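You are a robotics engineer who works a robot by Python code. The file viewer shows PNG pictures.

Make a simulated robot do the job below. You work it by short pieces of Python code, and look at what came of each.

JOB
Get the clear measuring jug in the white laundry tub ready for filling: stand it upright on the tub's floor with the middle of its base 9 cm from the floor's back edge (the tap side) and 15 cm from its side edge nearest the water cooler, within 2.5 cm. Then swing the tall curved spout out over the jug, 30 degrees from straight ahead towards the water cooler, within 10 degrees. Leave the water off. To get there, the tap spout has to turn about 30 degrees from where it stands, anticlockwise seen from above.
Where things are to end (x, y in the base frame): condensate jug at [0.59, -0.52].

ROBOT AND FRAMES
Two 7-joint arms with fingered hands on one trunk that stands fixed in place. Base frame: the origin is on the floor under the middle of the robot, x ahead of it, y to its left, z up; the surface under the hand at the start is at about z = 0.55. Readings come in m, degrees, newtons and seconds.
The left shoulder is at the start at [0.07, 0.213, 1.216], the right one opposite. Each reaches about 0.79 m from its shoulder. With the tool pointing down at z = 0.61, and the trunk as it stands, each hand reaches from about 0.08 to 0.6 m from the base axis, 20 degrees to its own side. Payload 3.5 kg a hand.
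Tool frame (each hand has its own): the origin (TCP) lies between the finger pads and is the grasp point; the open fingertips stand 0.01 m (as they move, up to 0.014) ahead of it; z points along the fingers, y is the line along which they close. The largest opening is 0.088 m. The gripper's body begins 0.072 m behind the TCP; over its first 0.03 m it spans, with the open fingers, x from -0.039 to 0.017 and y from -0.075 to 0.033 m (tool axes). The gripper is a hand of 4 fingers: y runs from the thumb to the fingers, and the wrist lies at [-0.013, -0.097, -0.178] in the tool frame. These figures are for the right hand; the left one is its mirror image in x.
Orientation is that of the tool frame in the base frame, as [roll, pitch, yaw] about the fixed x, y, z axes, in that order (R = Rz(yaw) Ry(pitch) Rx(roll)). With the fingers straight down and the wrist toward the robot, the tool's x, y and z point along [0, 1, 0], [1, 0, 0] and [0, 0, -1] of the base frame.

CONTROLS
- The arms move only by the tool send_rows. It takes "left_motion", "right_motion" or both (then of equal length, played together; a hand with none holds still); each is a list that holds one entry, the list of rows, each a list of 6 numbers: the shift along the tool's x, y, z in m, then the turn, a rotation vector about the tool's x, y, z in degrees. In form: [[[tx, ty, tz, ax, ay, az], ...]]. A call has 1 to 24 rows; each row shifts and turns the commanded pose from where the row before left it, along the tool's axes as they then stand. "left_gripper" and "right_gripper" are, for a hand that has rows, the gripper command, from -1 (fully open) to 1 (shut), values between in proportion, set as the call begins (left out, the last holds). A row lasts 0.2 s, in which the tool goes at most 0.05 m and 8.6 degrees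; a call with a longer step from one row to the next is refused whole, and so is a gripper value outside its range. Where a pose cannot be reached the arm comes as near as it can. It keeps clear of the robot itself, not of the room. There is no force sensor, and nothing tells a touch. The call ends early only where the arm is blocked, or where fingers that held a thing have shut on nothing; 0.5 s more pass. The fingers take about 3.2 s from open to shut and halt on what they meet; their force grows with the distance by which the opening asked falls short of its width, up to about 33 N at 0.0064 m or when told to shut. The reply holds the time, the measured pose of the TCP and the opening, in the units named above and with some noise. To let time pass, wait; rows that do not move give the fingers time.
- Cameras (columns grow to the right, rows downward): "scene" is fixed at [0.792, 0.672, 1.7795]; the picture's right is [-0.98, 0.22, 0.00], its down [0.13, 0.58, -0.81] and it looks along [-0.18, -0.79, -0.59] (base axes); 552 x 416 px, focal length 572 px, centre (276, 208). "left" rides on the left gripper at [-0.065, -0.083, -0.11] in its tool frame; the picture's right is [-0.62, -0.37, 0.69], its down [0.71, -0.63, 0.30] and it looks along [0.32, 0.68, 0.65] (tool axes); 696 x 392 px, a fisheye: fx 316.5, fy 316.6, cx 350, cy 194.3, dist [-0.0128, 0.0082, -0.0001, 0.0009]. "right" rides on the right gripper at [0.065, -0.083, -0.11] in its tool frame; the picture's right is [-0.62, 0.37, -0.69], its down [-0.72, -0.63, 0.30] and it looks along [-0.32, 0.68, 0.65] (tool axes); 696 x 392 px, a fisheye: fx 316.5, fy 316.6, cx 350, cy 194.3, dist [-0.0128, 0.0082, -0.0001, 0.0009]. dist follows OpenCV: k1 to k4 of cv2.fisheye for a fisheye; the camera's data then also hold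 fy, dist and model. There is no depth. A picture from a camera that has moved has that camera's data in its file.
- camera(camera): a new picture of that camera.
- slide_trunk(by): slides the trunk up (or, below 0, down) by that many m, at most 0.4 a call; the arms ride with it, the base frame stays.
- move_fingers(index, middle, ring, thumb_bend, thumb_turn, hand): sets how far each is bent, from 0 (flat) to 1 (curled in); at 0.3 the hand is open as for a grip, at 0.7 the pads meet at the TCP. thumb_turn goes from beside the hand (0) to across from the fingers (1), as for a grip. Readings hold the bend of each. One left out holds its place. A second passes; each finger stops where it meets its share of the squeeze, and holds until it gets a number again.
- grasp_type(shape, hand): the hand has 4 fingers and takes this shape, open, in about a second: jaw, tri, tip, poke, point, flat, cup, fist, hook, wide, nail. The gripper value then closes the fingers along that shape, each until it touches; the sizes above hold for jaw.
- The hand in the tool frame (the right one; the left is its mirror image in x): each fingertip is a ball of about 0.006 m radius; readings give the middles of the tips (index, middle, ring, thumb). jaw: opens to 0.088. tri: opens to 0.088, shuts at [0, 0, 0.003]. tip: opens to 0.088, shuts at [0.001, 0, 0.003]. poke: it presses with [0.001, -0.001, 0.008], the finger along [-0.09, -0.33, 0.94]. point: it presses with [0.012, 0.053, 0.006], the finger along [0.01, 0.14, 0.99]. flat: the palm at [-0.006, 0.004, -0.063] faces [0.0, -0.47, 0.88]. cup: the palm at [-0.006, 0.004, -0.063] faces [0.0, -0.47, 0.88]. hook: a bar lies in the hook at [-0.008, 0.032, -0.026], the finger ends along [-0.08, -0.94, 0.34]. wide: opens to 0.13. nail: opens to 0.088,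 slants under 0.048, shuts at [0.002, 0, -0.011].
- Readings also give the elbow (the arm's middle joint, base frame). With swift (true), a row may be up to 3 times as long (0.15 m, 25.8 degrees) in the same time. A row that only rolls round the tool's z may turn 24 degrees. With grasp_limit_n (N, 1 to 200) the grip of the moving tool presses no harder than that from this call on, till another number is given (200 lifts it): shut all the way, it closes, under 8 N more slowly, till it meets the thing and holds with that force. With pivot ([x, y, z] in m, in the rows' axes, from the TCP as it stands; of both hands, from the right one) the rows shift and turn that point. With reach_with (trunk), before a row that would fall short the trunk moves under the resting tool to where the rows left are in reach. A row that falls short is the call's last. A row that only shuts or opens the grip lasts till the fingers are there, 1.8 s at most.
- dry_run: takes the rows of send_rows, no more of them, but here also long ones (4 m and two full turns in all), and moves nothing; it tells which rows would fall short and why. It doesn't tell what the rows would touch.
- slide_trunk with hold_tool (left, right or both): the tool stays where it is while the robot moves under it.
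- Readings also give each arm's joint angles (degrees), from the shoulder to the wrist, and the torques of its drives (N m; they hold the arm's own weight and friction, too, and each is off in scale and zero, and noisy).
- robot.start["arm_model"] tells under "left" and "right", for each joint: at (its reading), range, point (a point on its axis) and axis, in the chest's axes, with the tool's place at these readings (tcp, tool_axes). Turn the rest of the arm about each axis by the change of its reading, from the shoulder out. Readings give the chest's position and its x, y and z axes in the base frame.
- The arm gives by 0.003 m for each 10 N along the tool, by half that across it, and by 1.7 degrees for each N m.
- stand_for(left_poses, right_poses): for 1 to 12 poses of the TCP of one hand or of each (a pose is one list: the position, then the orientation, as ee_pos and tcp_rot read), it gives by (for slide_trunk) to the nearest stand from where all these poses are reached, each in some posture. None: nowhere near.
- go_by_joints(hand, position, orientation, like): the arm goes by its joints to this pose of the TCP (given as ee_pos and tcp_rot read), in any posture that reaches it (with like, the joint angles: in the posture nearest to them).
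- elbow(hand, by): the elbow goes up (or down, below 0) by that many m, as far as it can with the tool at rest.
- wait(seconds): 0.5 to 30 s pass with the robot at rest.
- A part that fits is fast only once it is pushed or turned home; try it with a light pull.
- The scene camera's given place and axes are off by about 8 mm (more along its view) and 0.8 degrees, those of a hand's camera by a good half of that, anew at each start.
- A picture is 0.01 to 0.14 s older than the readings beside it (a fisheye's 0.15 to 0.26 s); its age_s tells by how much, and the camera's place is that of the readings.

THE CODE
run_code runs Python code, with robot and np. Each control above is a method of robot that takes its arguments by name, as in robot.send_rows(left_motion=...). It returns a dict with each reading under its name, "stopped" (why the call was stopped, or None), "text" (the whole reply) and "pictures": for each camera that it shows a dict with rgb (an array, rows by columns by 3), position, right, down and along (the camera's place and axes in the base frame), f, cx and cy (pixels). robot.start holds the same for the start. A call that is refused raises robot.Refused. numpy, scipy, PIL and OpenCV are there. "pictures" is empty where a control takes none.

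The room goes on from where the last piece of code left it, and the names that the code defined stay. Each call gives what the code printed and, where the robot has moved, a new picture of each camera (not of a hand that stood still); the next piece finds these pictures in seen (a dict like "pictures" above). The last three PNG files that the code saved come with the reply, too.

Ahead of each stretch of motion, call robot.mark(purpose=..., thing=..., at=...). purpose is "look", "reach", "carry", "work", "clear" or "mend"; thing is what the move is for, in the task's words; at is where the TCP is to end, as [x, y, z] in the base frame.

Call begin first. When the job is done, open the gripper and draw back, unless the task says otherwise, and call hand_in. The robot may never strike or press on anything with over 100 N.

Request:
begin()

```text
The code runs in /workdir/runs/start0.
time: 0.0
left_ee_pos: [0.4645, -0.09, 1.1873]
left_tcp_rot: [-179.9, -0.1, 90.1]
left_opening: 0.0877
left_shape: jaw
left_bend: [0.3, 0.3, 0.3, 0.3, 0.97]
left_fingertips: [[-0.005, 0.0492, 0.0017], [0.0086, 0.0501, 0.0035], [0.0229, 0.0511, 0.0002], [-0.0002, -0.0494, 0.0007]]
left_joint angles: [149.9, -11.1, 64.5, 89.1, 60.3, -22.9, 11.1]
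left_joint torques: [9.33, 6.55, 1.49, -4.41, 0.1, 0.36, 0.02]
left_elbow: [0.2232, 0.1303, 1.4557]
right_ee_pos: [0.371, -0.4237, 1.226]
right_tcp_rot: [-179.9, -0.1, 90.0]
right_opening: 0.0878
right_shape: jaw
right_bend: [0.3, 0.3, 0.3, 0.3, 0.97]
right_fingertips: [[0.0043, 0.0483, 0.0018], [-0.0087, 0.0502, 0.0036], [-0.0231, 0.05, 0.0003], [0.0002, -0.0499, 0.0005]]
right_joint angles: [166.5, -4.8, -70.5, 114.7, -58.7, -29.2, -21.4]
right_joint torques: [7.71, -2.94, -1.64, -4.57, -0.26, 0.62, -0.02]
right_elbow: [0.1502, -0.2143, 1.5011]
trunk travel left (down, up): [-0.779, 0.061]
chest position: [0.0029, -0.0024, 1.2156]
chest axes: [[1.0, 0.0004, -0.0022], [-0.0004, 1.0, 0.0015], [0.0022, -0.0015, 1.0]]
at 0 s; pictures: scene, right, left
```

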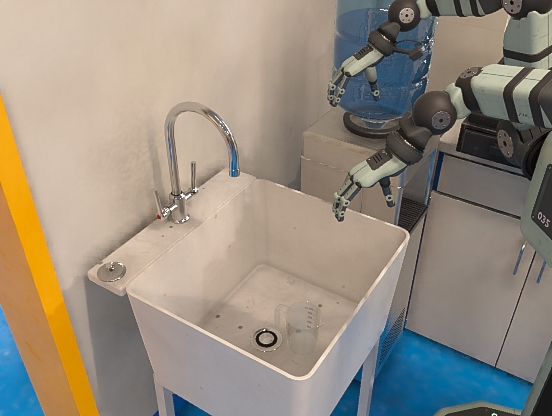

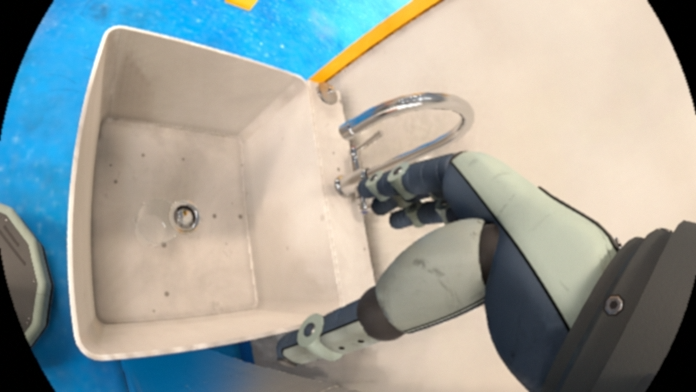

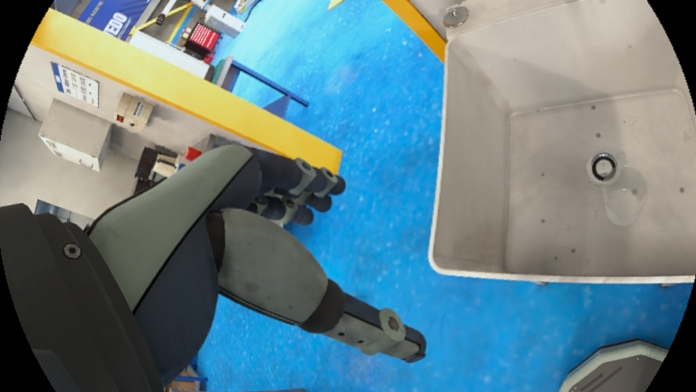

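```python
from PIL import Image
import cv2, json
S=robot.start
print(S.keys())
P=S['pictures']
for k,p in P.items():
    print(k,{a:b for a,b in p.items() if a!='rgb'})
print(S['arm_model'])
def crop(p,box,s,name):
    im=Image.fromarray(p['rgb']).crop(box); im=im.resize((im.width*s,im.height*s),Image.BICUBIC); im.save(name)
crop(P['scene'],(80,80,430,416),3,'a.png')
crop(P['right'],(60,0,400,392),3,'b.png')
crop(P['left'],(400,0,696,320),3,'c.png')
```

```text
dict_keys(['stopped', 'text', 'time', 'left_ee_pos', 'left_tcp_rot', 'left_opening', 'left_shape', 'left_bend', 'left_fingertips', 'left_joint angles', 'left_joint torques', 'left_elbow', 'right_ee_pos', 'right_tcp_rot', 'right_opening', 'right_shape', 'right_bend', 'right_fingertips', 'right_joint angles', 'right_joint torques', 'right_elbow', 'trunk travel left (down, up)', 'chest position', 'chest axes', 'pictures', 'arm_model'])
scene {'position': array([0.792 , 0.672 , 1.7795]), 'right': array([-0.9751,  0.2217,  0.    ]), 'down': array([ 0.1308,  0.5753, -0.8074]), 'along': array([-0.179 , -0.7873, -0.59  ]), 'f': 571.5, 'cx': 276.0, 'cy': 208.0, 'age_s': 0.077}
right {'position': array([ 0.2878, -0.3579,  1.3372]), 'right': array([ 0.3697, -0.621 ,  0.6912]), 'down': array([-0.6297, -0.7144, -0.3051]), 'along': array([ 0.6832, -0.3225, -0.6552]), 'f': 316.5, 'cx': 350.0, 'cy': 194.3, 'fy': 316.6, 'dist': array([-0.0128,  0.0082, -0.0001,  0.0009]), 'model': 'fisheye', 'age_s': 0.251}
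left {'position': array([ 0.3828, -0.1563,  1.2946]), 'right': array([-0.3687, -0.6179, -0.6944]), 'down': array([-0.6311,  0.7149, -0.301 ]), 'along': array([ 0.6824,  0.3273, -0.6536]), 'f': 316.5, 'cx': 350.0, 'cy': 194.3, 'fy': 316.6, 'dist': array([-0.0128,  0.0082, -0.0001,  0.0009]), 'model': 'fisheye', 'age_s': 0.187}
{'left': {'at': [149.9, -11.06, 64.55, 89.08, 60.28, -22.87, 11.14], 'range': [[-66.0, 170.0], [-23.0, 147.0], [-147.0, 147.0], [2.0, 144.0], [-84.0, 84.0], [-115.0, 115.0], [-172.0, 172.0]], 'point': [[0.0673, 0.1472, 0.0001], [0.0673, 0.2147, 0.0], [0.1107, 0.1978, 0.0753], [0.2203, 0.1328, 0.2404], [0.2994, -0.0694, 0.1877], [0.3616, -0.0749, 0.1513], [0.3948, -0.0749, 0.1074]], 'axis': [[0.0, -1.0, 0.0015], [-0.8662, 0.0007, 0.4996], [-0.4903, 0.1906, -0.8504], [0.8234, 0.4212, -0.3803], [0.4857, -0.1763, 0.8562], [-0.1532, -0.9815, -0.1153], [-0.6042, 0.0007, 0.7968]], 'slides': [False, False, False, False, False, False, False], 'tcp': [0.459, -0.0877, -0.0262], 'tool_axes': [[-0.0008, 1.0, -0.0015], [1.0, 0.0008, 0.003], [0.003, -0.0015, -1.0]]}, 'right': {'at': [166.48, -4.78, -70.5, 114.73, -58.68, -29.18, -21.35], 'range': [[-66.0, 170.0], [-23.0, 147.0], [-147.0, 147.0], [2.0, 144.0], [-84.0, 84.0], [-115.0, 115.0], [-172.0, 172.0]], 'point': [[0.0673, -0.1436, 0.0005], [0.0673, -0.2111, 0.0006], [0.0877, -0.2036, 0.0864], [0.1453, -0.2132, 0.2867], [0.2032, -0.4193, 0.2224], [0.2675, -0.4322, 0.1919], [0.3007, -0.4323, 0.1481]], 'axis': [[0.0, -1.0, 0.0015], [0.9728, -0.0003, -0.2317], [0.2308, 0.0848, 0.9693], [0.9105, 0.3323, -0.2459], [-0.3532, 0.316, -0.8806], [-0.2898, -0.9319, -0.2182], [0.6044, -0.0014, -0.7967]], 'slides': [False, False, False, False, False, False, False], 'tcp': [0.365, -0.4199, 0.0144], 'tool_axes': [[-0.0003, 1.0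, -0.002], [1.0, 0.0003, 0.0033], [0.0033, -0.002, -1.0]]}}
at 0 s; pictures: a.png, b.png, c.png
```

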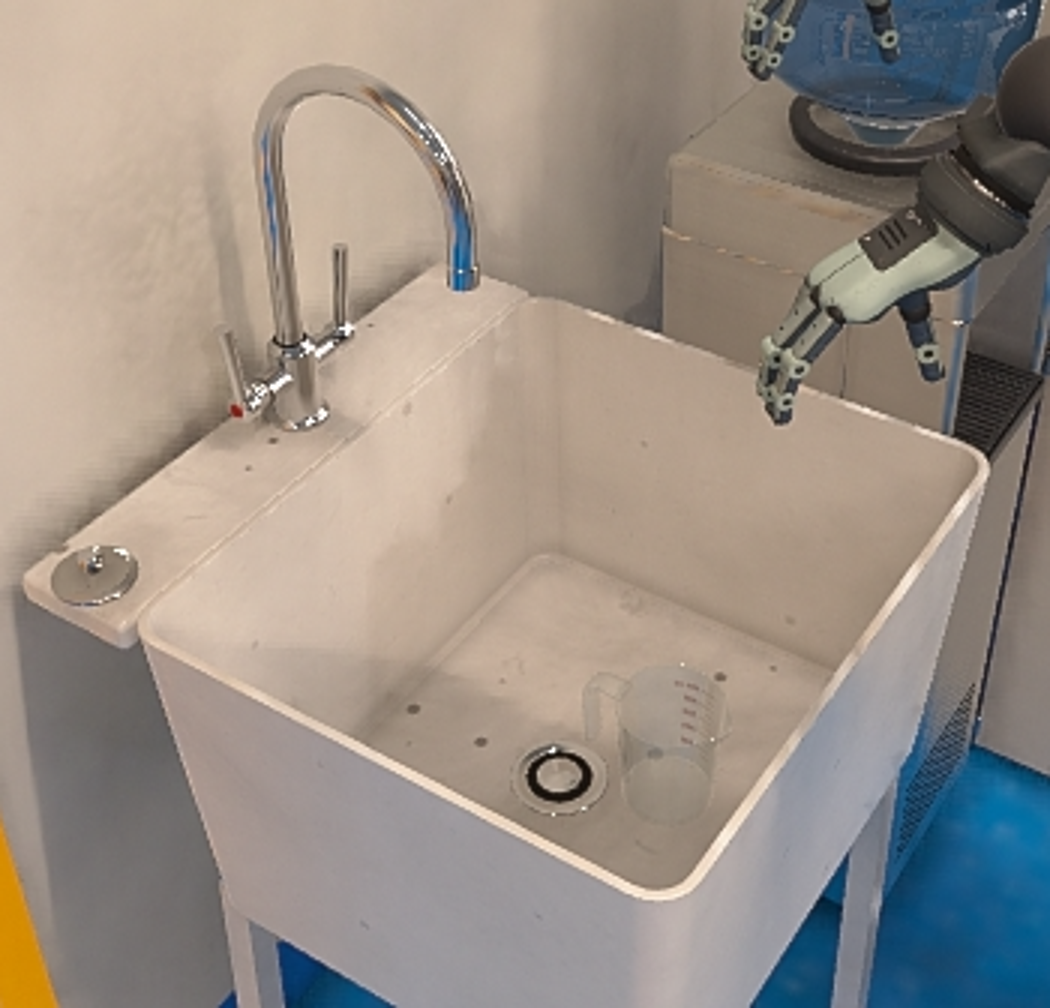

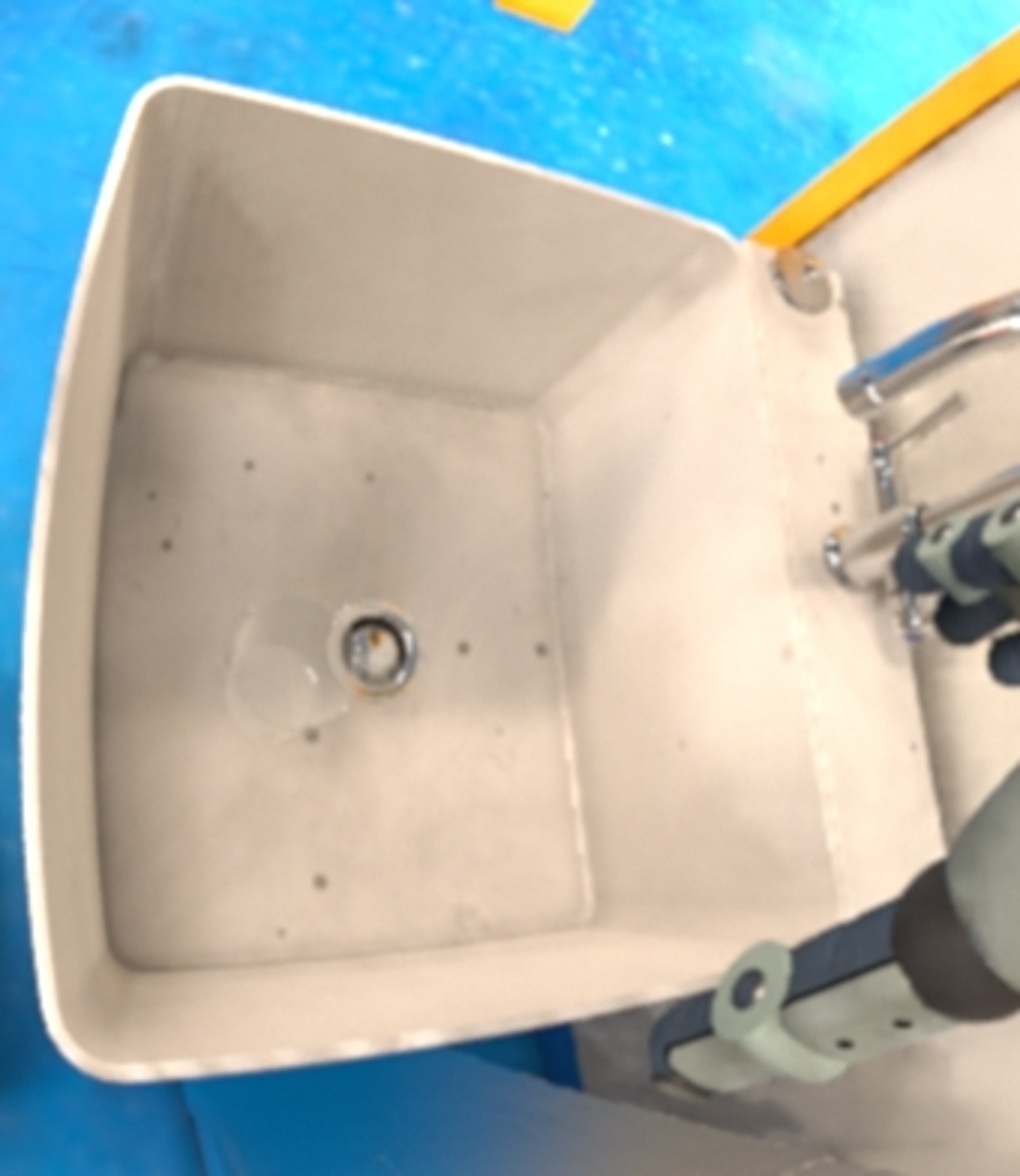

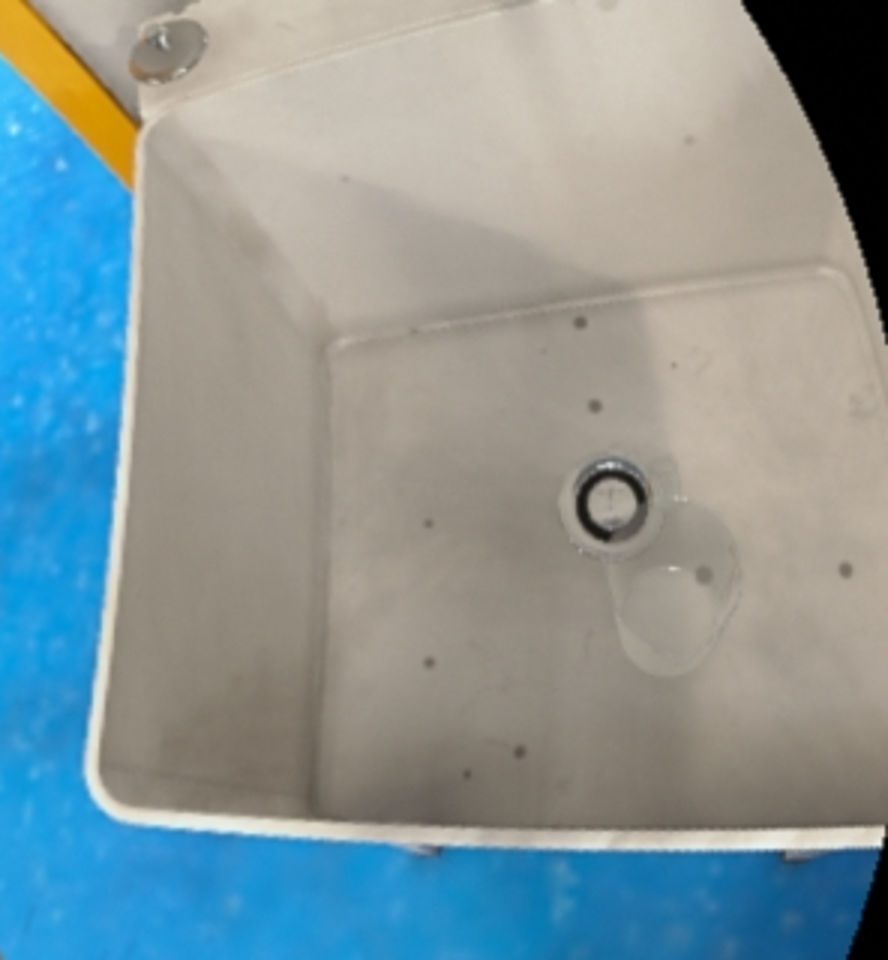

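```python
from scipy.spatial.transform import Rotation as Rot
from scipy.optimize import least_squares
def Rc(p): return np.array([p['right'],p['down'],p['along']]).T
def ray(p,u,v):
    x=(u-p['cx'])/p['f']; y=(v-p['cy'])/p.get('fy',p['f'])
    if p.get('model')=='fisheye':
        td=np.hypot(x,y); k=p['dist']; t=td
        for _ in range(20): t=td/(1+k[0]*t**2+k[1]*t**4+k[2]*t**6+k[3]*t**8)
        d=np.array([x/td*np.sin(t),y/td*np.sin(t),np.cos(t)])
    else: d=np.array([x,y,1.])
    d=Rc(p)@d; return d/np.linalg.norm(d)
def proj(p,X):
    X=np.atleast_2d(X); c=(X-p['position'])@Rc(p)
    if p.get('model')=='fisheye':
        r=np.hypot(c[:,0],c[:,1])+1e-12; t=np.arctan2(r,c[:,2]); k=p['dist']
        td=t*(1+k[0]*t**2+k[1]*t**4+k[2]*t**6+k[3]*t**8)
        return np.c_[p['cx']+p['f']*td*c[:,0]/r,p['cy']+p['fy']*td*c[:,1]/r]
    return np.c_[p['cx']+p['f']*c[:,0]/c[:,2],p['cy']+p['f']*c[:,1]/c[:,2]]
def tri(obs):
    A=np.zeros((3,3));b=np.zeros(3)
    for p,u,v in obs:
        d=ray(p,u,v);M=np.eye(3)-np.outer(d,d);A+=M;b+=M@p['position']
    X=np.linalg.solve(A,b)
    return X,[np.round(proj(p,X)[0]-[u,v],1) for p,u,v in obs]
def onz(p,u,v,z):
    d=ray(p,u,v); return p['position']+d*(z-p['position'][2])/d[2]
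def avg(cam,n=8):
    ps=[robot.camera(camera=cam)['pictures'][cam] for _ in range(n)]
    q=dict(ps[-1]); q['f32']=np.mean([x['rgb'].astype(np.float32) for x in ps],0); q['rgb']=q['f32'].round().astype(np.uint8)
    for k in ['position','right','down','along']: q[k]=np.mean([x[k] for x in ps],0)
    return q
A0={c:avg(c) for c in ['scene','right','left']}
def zoom(p,box,s,name,stretch=True,pts=None,curves=None,grid=10):
    f=p.get('f32',p['rgb'].astype(np.float32))[box[1]:box[3],box[0]:box[2]]
    if stretch:
        lo,hi=np.percentile(f,[4,99.5],axis=(0,1)); f=np.clip((f-lo)/(hi-lo),0,1)*255
    im=cv2.resize(f.astype(np.float32),None,fx=s,fy=s,interpolation=cv2.INTER_CUBIC).clip(0,255).astype(np.uint8).copy()
    T=lambda uv:((np.asarray(uv)-box[:2]+0.5)*s-0.5)
    if grid:
        for u in range(-(-box[0]//grid)*grid,box[2],grid):
            x=int(T([u,0])[0]); cv2.line(im,(x,0),(x,8),(255,0,0),1); cv2.putText(im,str(u),(x-12,20),0,0.4,(255,0,0),1)
        for v in range(-(-box[1]//grid)*grid,box[3],grid):
            y=int(T([0,v])[1]); cv2.line(im,(0,y),(8,y),(255,0,0),1); cv2.putText(im,str(v),(10,y+4),0,0.4,(255,0,0),1)
    if pts is not None:
        for q in T(proj(p,pts)): cv2.circle(im,(int(round(q[0])),int(round(q[1]))),3,(255,0,0),-1)
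    for c in curves or []:
        for q in T(proj(p,c)): cv2.circle(im,(int(round(q[0])),int(round(q[1]))),1,(255,0,0),-1)
    Image.fromarray(im).save(name)
zoom(A0['scene'],(245,285,335,365),11,'a.png')
zoom(A0['right'],(120,180,210,260),11,'b.png')
zoom(A0['left'],(575,140,665,235),10,'c.png')
```

```text
at 0 s; pictures: a.png, b.png, c.png
```

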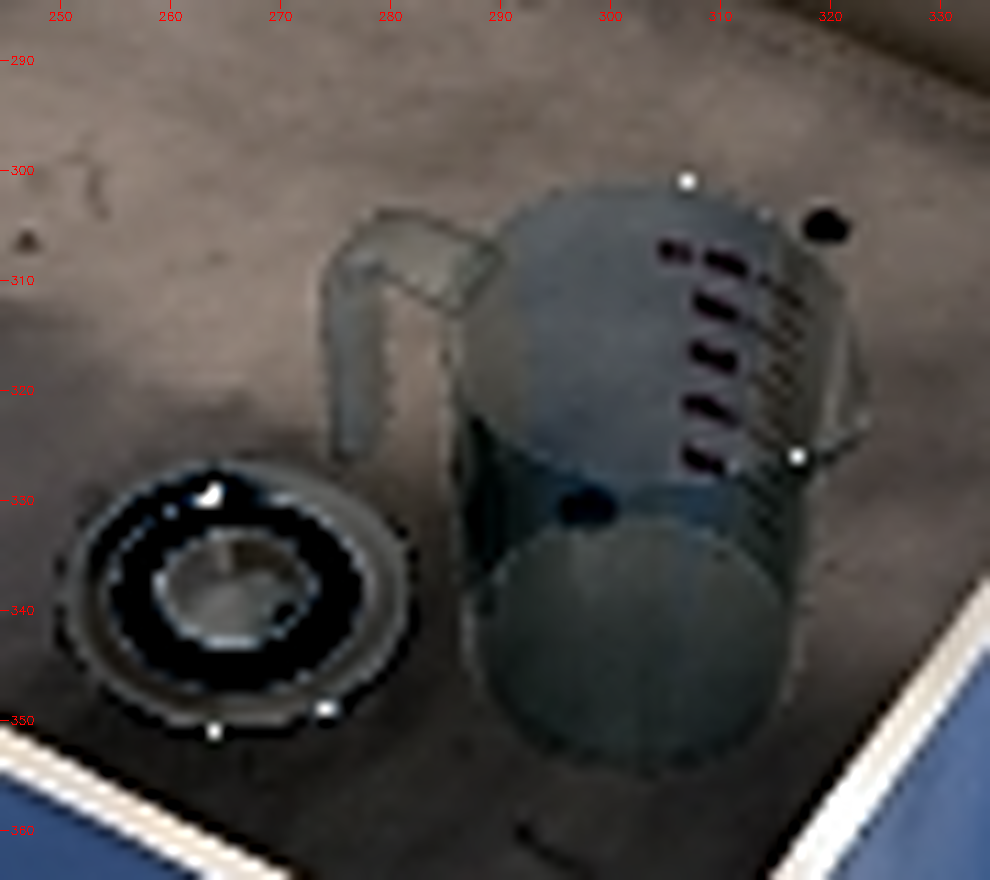

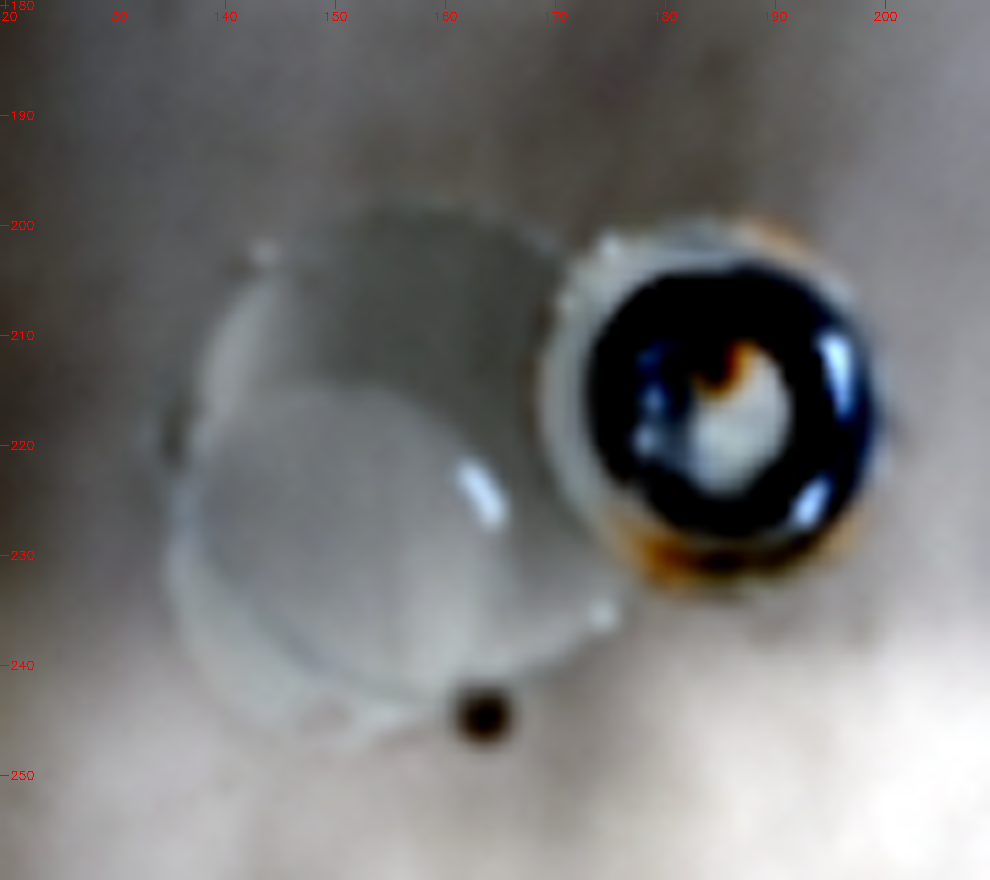

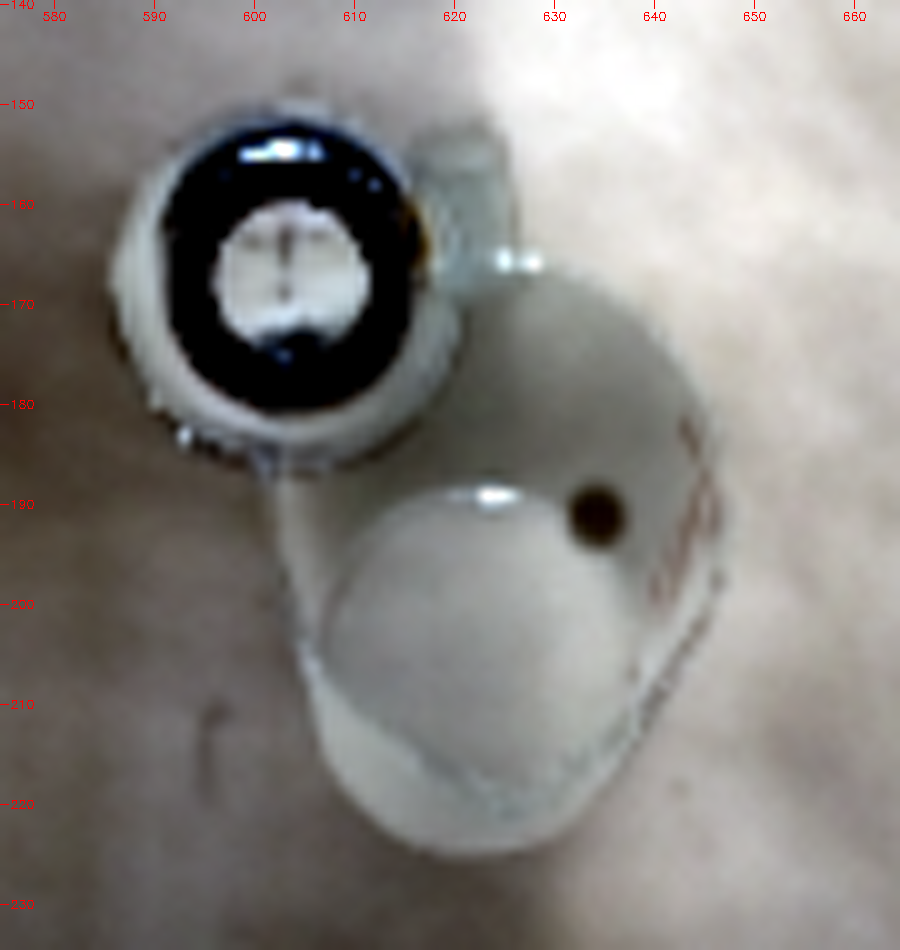

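```python
off={'scene':(80,80),'right':(60,0),'left':(400,0)}
def z2p(c,x,y): return np.array([(x+0.5)/3-0.5+off[c][0],(y+0.5)/3-0.5+off[c][1]])
def refine(p,uv,r=3):
    g=p.get('f32',p['rgb'].astype(np.float32)).mean(2)
    uv=np.array(uv,float)
    for _ in range(3):
        u,v=np.round(uv).astype(int); w=g[v-r:v+r+1,u-r:u+r+1]
        bg=np.median(np.r_[w[0],w[-1],w[:,0],w[:,-1]]); d=np.clip(bg-w,0,None); d=np.clip(d-0.3*d.max(),0,None)
        yy,xx=np.mgrid[v-r:v+r+1,u-r:u+r+1]; uv=np.array([(d*xx).sum(),(d*yy).sum()])/d.sum()
    return uv
raw={'d1':dict(scene=(413,709),right=(541,650),left=(580,322)),
'd2':dict(scene=(481,742),right=(463,648),left=(595,406)),
'd3':dict(scene=(655,752),right=(312,735),left=(704,575)),
'd4':dict(scene=(720,677),right=(320,882),left=(845,570)),
'd5':dict(scene=(773,668),right=(281,932)),
'd6':dict(right=(249,465),left=(429,662)),
'd7':dict(right=(370,477),left=(428,523)),
'd8':dict(right=(166,545),left=(519,752)),
'd9':dict(right=(152,495),left=(467,774)),
'w1':dict(scene=(407,408),right=(787,652)),
'w2':dict(scene=(450,498),right=(682,745),left=(689,140)),
'w3':dict(scene=(255,645),right=(665,417),left=(345,178)),
'k1':dict(scene=(273,440),right=(835,508)),
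'k2':dict(scene=(248,468),right=(821,458))}
obs={n:{c:refine(A0[c],z2p(c,*xy)) for c,xy in d.items()} for n,d in raw.items()}
for n,d in obs.items():
    X,e=tri([(A0[c],*uv) for c,uv in d.items()]); print(n,X.round(4),e)
def pose(r,h): return np.array(r[h+'_ee_pos']),Rot.from_euler('xyz',r[h+'_tcp_rot'],degrees=True).as_matrix()
tips=[]
for h in ['left','right']:
    p_,R_=pose(S,h); tips+= [p_+R_@np.array(t) for t in S[h+'_fingertips']]
zoom(A0['scene'],(315,60,415,235),6,'a.png',stretch=False,pts=np.array(tips))
zoom(A0['scene'],(140,90,260,235),8,'b.png',stretch=False)
zoom(A0['right'],(310,75,490,235),6,'c.png',stretch=False)
```

```text
d1 [ 0.7038 -0.4817  0.5613] [array([-0.4, -0.6]), array([-1.1,  1. ]), array([-1.2, -0.3])]
d2 [ 0.648  -0.4266  0.5612] [array([-0.5, -0.7]), array([-1.1,  1.1]), array([-1.3, -0.2])]
d3 [ 0.493  -0.3788  0.5593] [array([-0.8, -0.6]), array([-1.1,  1. ]), array([-1. , -0.1])]
d4 [ 0.4064 -0.458   0.5607] [array([-0.9, -0.7]), array([-1.2,  1.2]), array([-1.1,  0. ])]
d5 [ 0.3535 -0.4564  0.5611] [array([-1.2, -0.4]), array([-1.4,  0.5])]
d6 [ 0.6076 -0.181   0.5795] [array([-1. ,  0.4]), array([-0.5, -1.2])]
d7 [ 0.6882 -0.2591  0.5773] [array([-1.2,  0.5]), array([-0.6, -1.3])]
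d8 [ 0.5076 -0.1856  0.5774] [array([-0.9,  0.4]), array([-0.3, -1.1])]
d9 [ 0.5239 -0.1462  0.5799] [array([-1. ,  0.4]), array([-0.3, -1.1])]
w1 [ 0.6796 -0.5647  0.8553] [array([-0.4, -0.5]), array([-0.9,  0.1])]
w2 [ 0.6442 -0.587   0.7243] [array([-0.2, -0.4]), array([-1.1,  0.6]), array([-0.7, -0.6])]
w3 [ 0.837  -0.4004  0.7528] [array([-0.2, -0.3]), array([-1.4,  1. ]), array([-1.2, -1. ])]
k1 [ 0.7995 -0.5292  0.8683] [array([-0.4, -0.5]), array([-0.8,  0.1])]
k2 [ 0.824  -0.4965  0.8669] [array([-0.5, -0.7]), array([-0.9,  0.1])]
at 0 s; pictures: a.png, b.png, c.png
```

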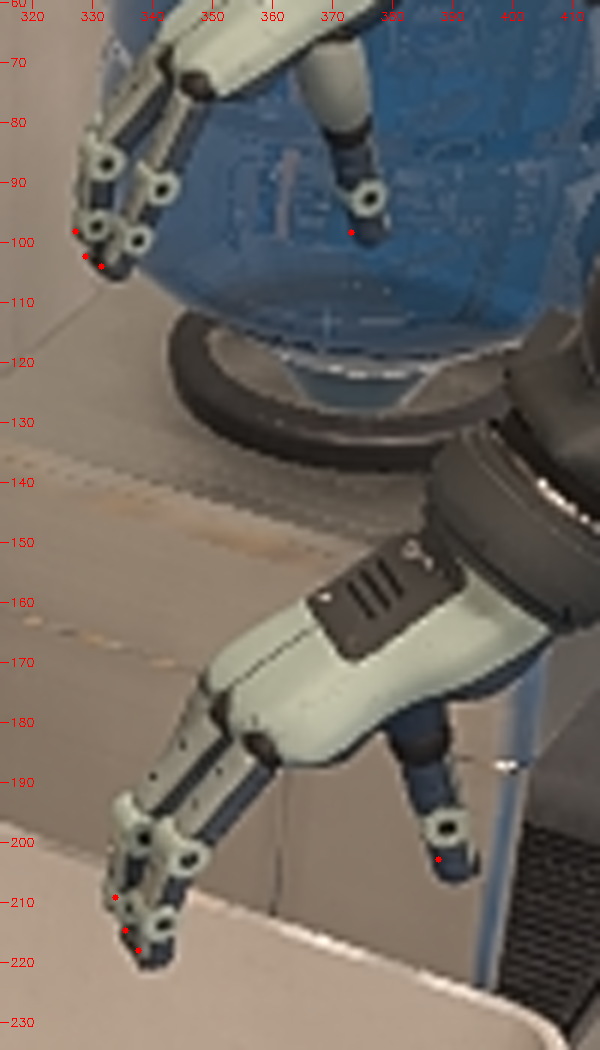

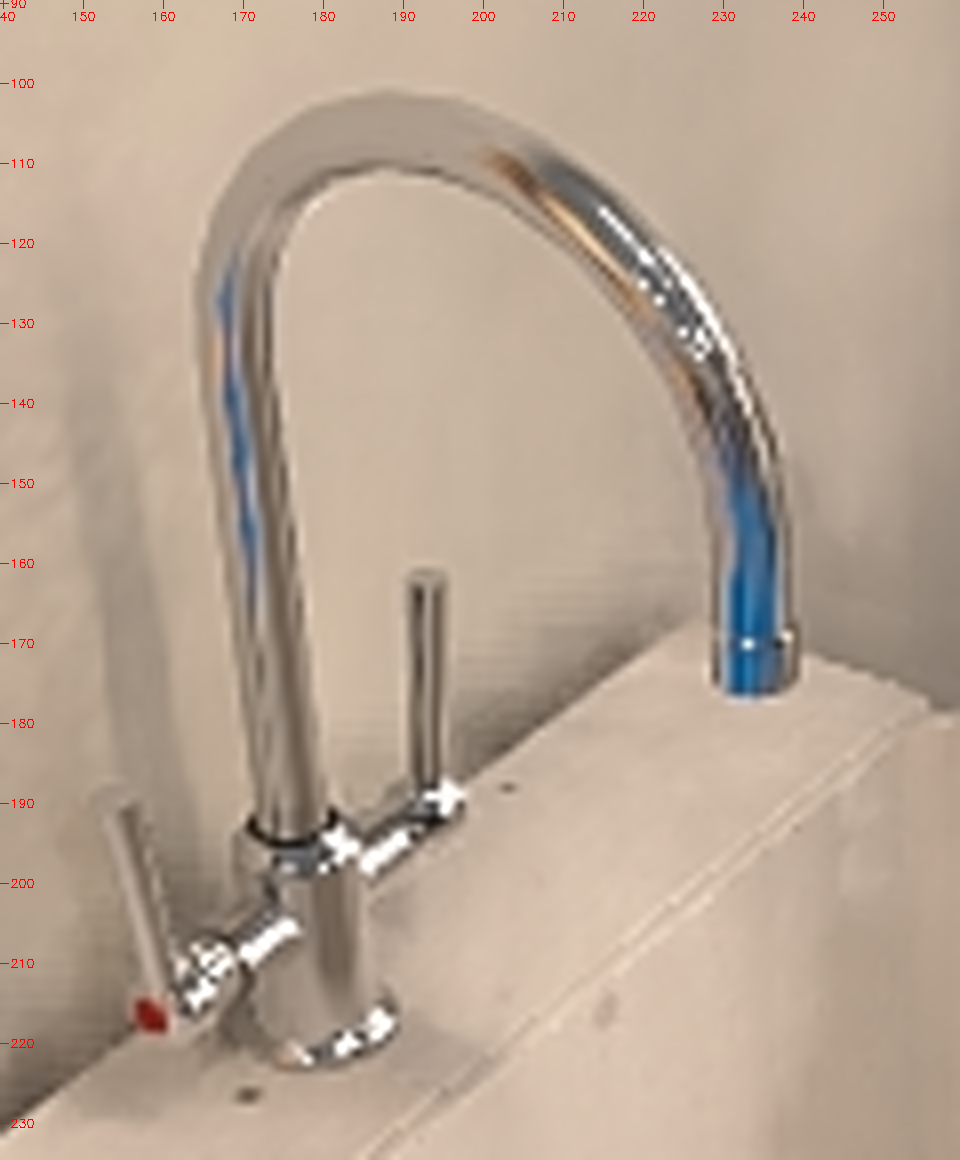

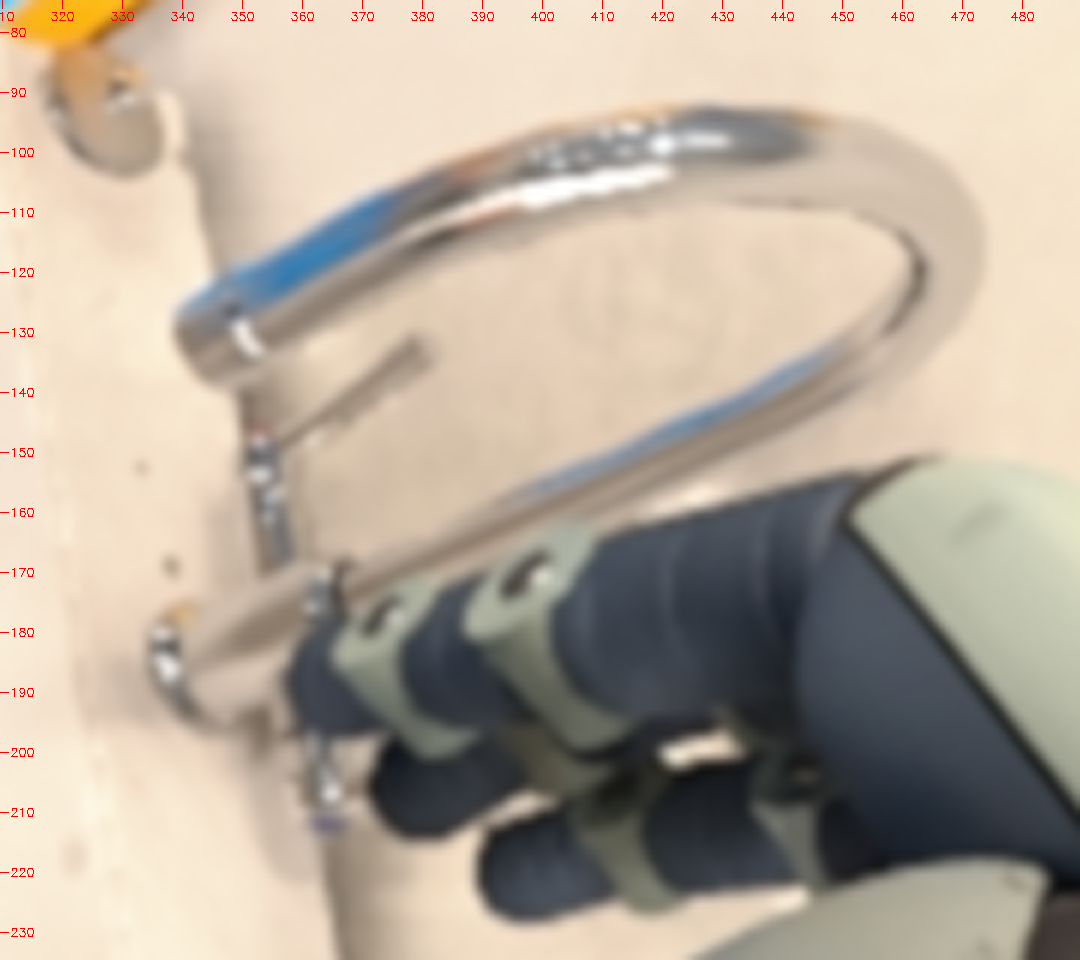

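```python
tips=np.array(tips)
print(proj(A0['scene'],tips)); print(proj(A0['left'],tips[:4])); print(proj(A0['right'],tips[4:]))
zoom(A0['right'],(260,160,450,380),5,'a.png',stretch=False,pts=tips[4:])
zoom(A0['left'],(270,150,450,380),5,'b.png',stretch=False,pts=tips[:4])
```

```text
[[333.68198779 209.13065151]
 [335.49594534 214.53145496]
 [337.59767437 217.9240623 ]
 [387.51530675 202.83022156]
 [331.37026457 103.96151663]
 [328.7519124  102.26339836]
 [327.01323348  98.13203653]
 [373.06234414  98.23744591]]
[[331.74132011 183.99737393]
 [319.7341418  200.7482259 ]
 [301.46199403 214.78614093]
 [406.12265201 343.99614454]]
[[364.87578047 186.77719369]
 [376.7775407  201.39149124]
 [394.41939597 216.58984369]
 [290.6148531  342.07465376]]
at 0 s; pictures: a.png, b.png
```

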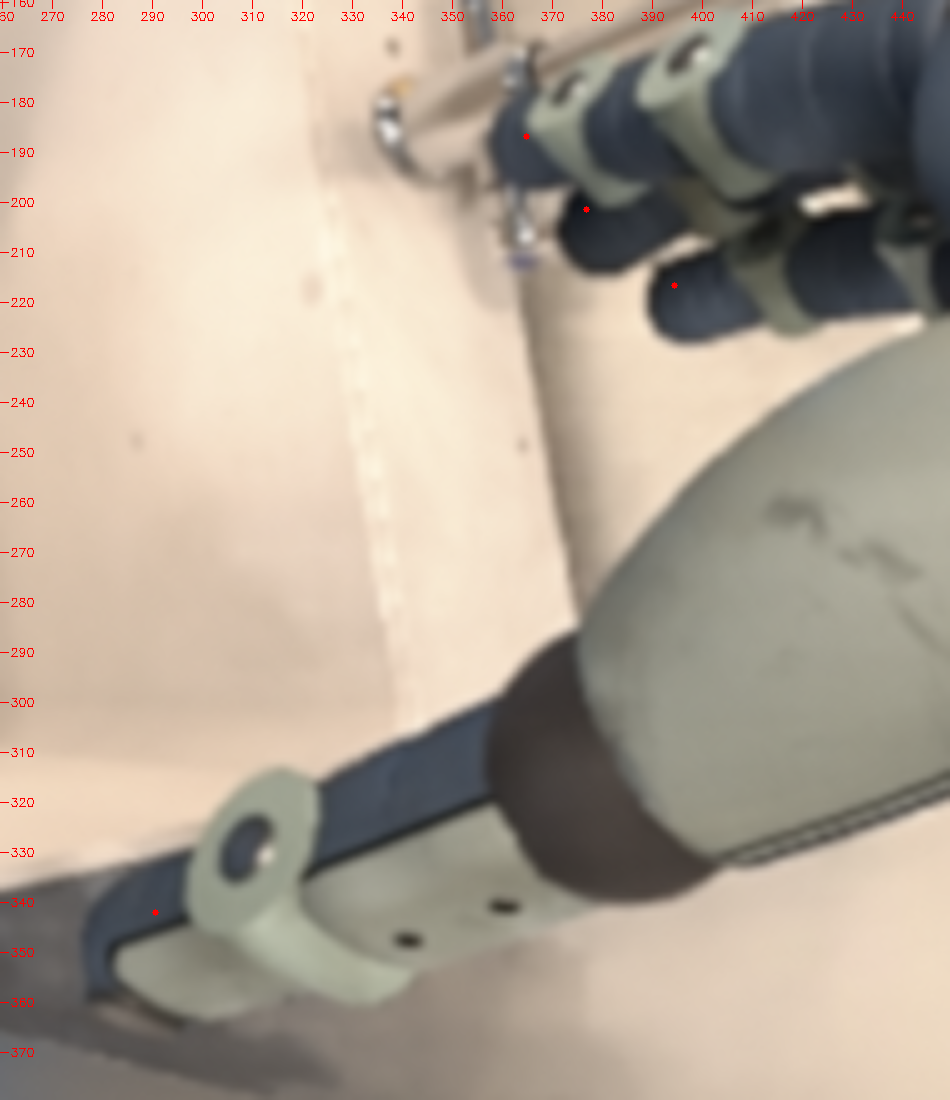

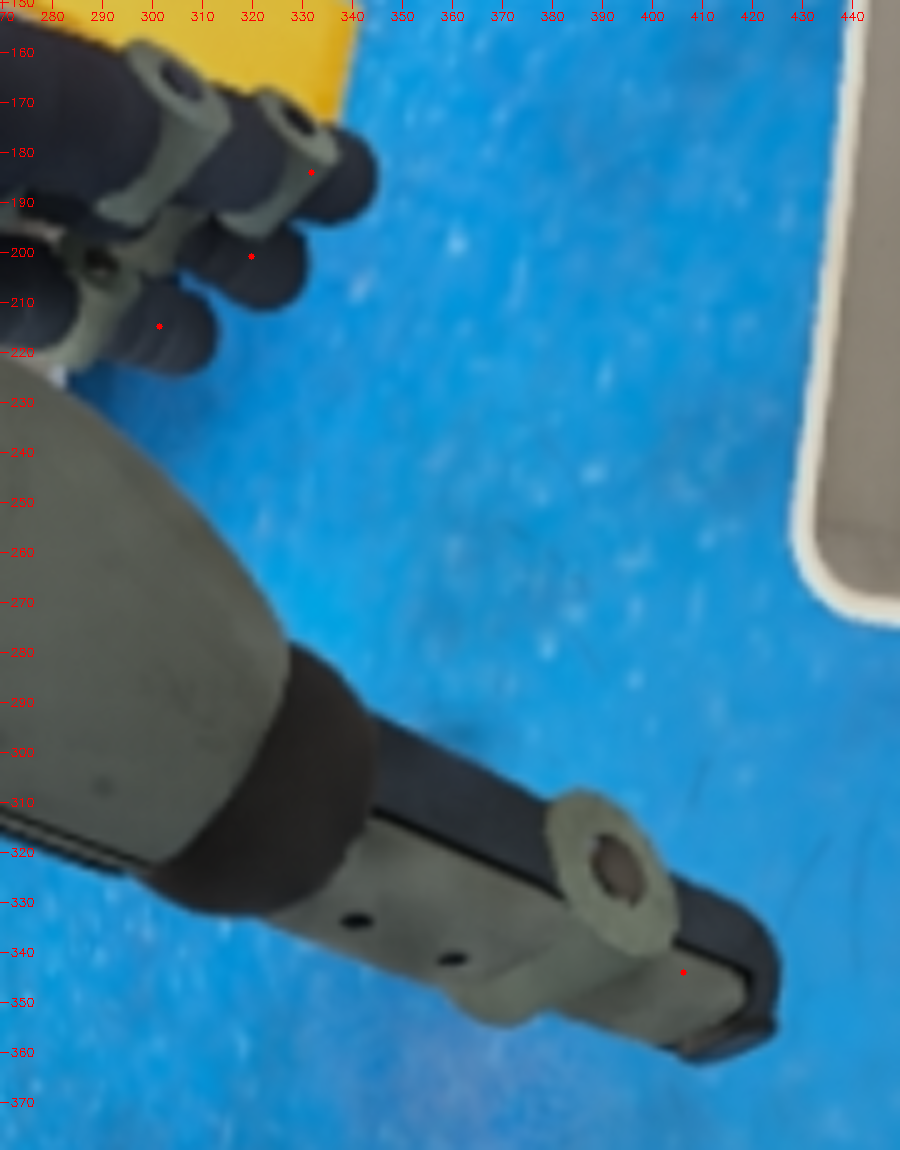

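```python
def corr(p,c):
    q=dict(p); R=Rc(p); R2=R@Rot.from_rotvec(c[3:]).as_matrix()
    q['position']=p['position']+R@c[:3]; q['right'],q['down'],q['along']=R2.T; return q
cams=['scene','right','left']
known=[('right',A0['right'],tips[4],(367.5,188.5),2),('right',A0['right'],tips[5],(380.5,204.7),2),('right',A0['right'],tips[6],(398,219),2),('right',A0['right'],tips[7],(291.5,347),3),
('left',A0['left'],tips[0],(335.3,184.8),2),('left',A0['left'],tips[1],(322,202),2),('left',A0['left'],tips[2],(303.6,215.3),2),('left',A0['left'],tips[3],(410,342),3),
('scene',A0['scene'],tips[3],(390,203),.7),('scene',A0['scene'],tips[2],(340,218),.7),('scene',A0['scene'],tips[7],(375.7,98.2),.7),('scene',A0['scene'],tips[4],(334,104),.7)]
OBS=[(n,c,A0[c],uv) for n,d in obs.items() for c,uv in d.items()]
OBS+=[('k3','scene',A0['scene'],refine(A0['scene'],(203,188),2)),('k3','right',A0['right'],refine(A0['right'],(364,248.6),2))]
def BA(OBS,known):
    names=sorted({o[0] for o in OBS})
    X0=np.array([tri([(o[2],*o[3]) for o in OBS if o[0]==n])[0] for n in names])
    def res(x):
        C={c:x[6*i:6*i+6] for i,c in enumerate(cams)}; X=dict(zip(names,x[20:].reshape(-1,3))); r=[]
        for n,c,p,uv in OBS: r+=list((proj(corr(p,C[c]),X[n])[0]-uv)/0.3)
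        for c,p,Xk,uv,s in known: r+=list((proj(corr(p,C[c]),Xk)[0]-uv)/s)
        for c in cams:
            k=1 if c=='scene' else .55
            r+=list(C[c][:3]/(np.array([.005,.005,.008])*k))+list(C[c][3:]/np.radians(.5*k))
        for n in names:
            if n[0]=='d': r.append((X[n][2]-x[18])/.001)
            if n[0]=='k': r.append((X[n][2]-x[19])/.001)
        r.append((x[18]-.55)/.005)
        return np.array(r)
    s=least_squares(res,np.r_[np.zeros(18),.55,.86,X0.ravel()])
    return {c:s.x[6*i:6*i+6] for i,c in enumerate(cams)},dict(zip(names,s.x[20:].reshape(-1,3))),s.x[18:20],s.cost,len(s.fun)
C,X,zz,cost,n=BA(OBS,known); print(zz,cost,n)
for c in C: print(c,(C[c][:3]*1000).round(1),np.degrees(C[c][3:]).round(2))
for n in X: print(n,X[n].round(4))
B0={c:corr(A0[c],C[c]) for c in cams}
def topview(p,z,xr=(.15,1.0),yr=(-.9,.05),res=.001):
    xs=np.arange(xr[1],xr[0],-res); ys=np.arange(yr[1],yr[0],-res)
    XX,YY=np.meshgrid(xs,ys,indexing='ij'); uv=proj(p,np.c_[XX.ravel(),YY.ravel(),np.full(XX.size,z)]).reshape(*XX.shape,2).astype(np.float32)
    im=cv2.remap(p['rgb'],uv[...,0],uv[...,1],cv2.INTER_CUBIC)
    for x in np.arange(np.ceil(xr[0]*10)/10,xr[1],.1):
        for y in np.arange(np.ceil(yr[0]*10)/10,yr[1],.1):
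            q=(int(round((yr[1]-y)/res)),int(round((xr[1]-x)/res))); cv2.drawMarker(im,q,(255,0,0),cv2.MARKER_CROSS,8); cv2.putText(im,'%.1f,%.1f'%(x,y),(q[0]+3,q[1]-3),0,.33,(255,0,0),1)
    return im
Image.fromarray(topview(B0['right'],zz[0])).save('a.png')
Image.fromarray(topview(B0['right'],zz[1])).save('b.png')
Image.fromarray(topview(B0['scene'],zz[1])).save('c.png')
```

```text
[0.55252012 0.86062056] 6.677049086149267 127
scene [-0.6 -1.7  0.9] [-0.13 -0.19 -0.22]
right [-1.3 -2.3  0.6] [-0.35 -0.07 -0.37]
left [-0.9 -0.2 -1. ] [ 0.07 -0.25 -0.01]
d1 [ 0.708  -0.4853  0.5525]
d2 [ 0.6515 -0.4297  0.5527]
d3 [ 0.4949 -0.3813  0.5522]
d4 [ 0.4077 -0.4618  0.5525]
d5 [ 0.3535 -0.4616  0.5527]
d6 [ 0.6165 -0.1788  0.5526]
d7 [ 0.699  -0.2596  0.5526]
d8 [ 0.5125 -0.1838  0.5525]
d9 [ 0.53   -0.1428  0.5526]
k1 [ 0.8044 -0.5325  0.8611]
k2 [ 0.8286 -0.4991  0.8604]
k3 [ 0.7018 -0.6918  0.8603]
w1 [ 0.6839 -0.5688  0.8483]
w2 [ 0.6487 -0.592   0.7163]
w3 [ 0.8417 -0.402   0.7471]
at 0 s; pictures: a.png, b.png, c.png
```

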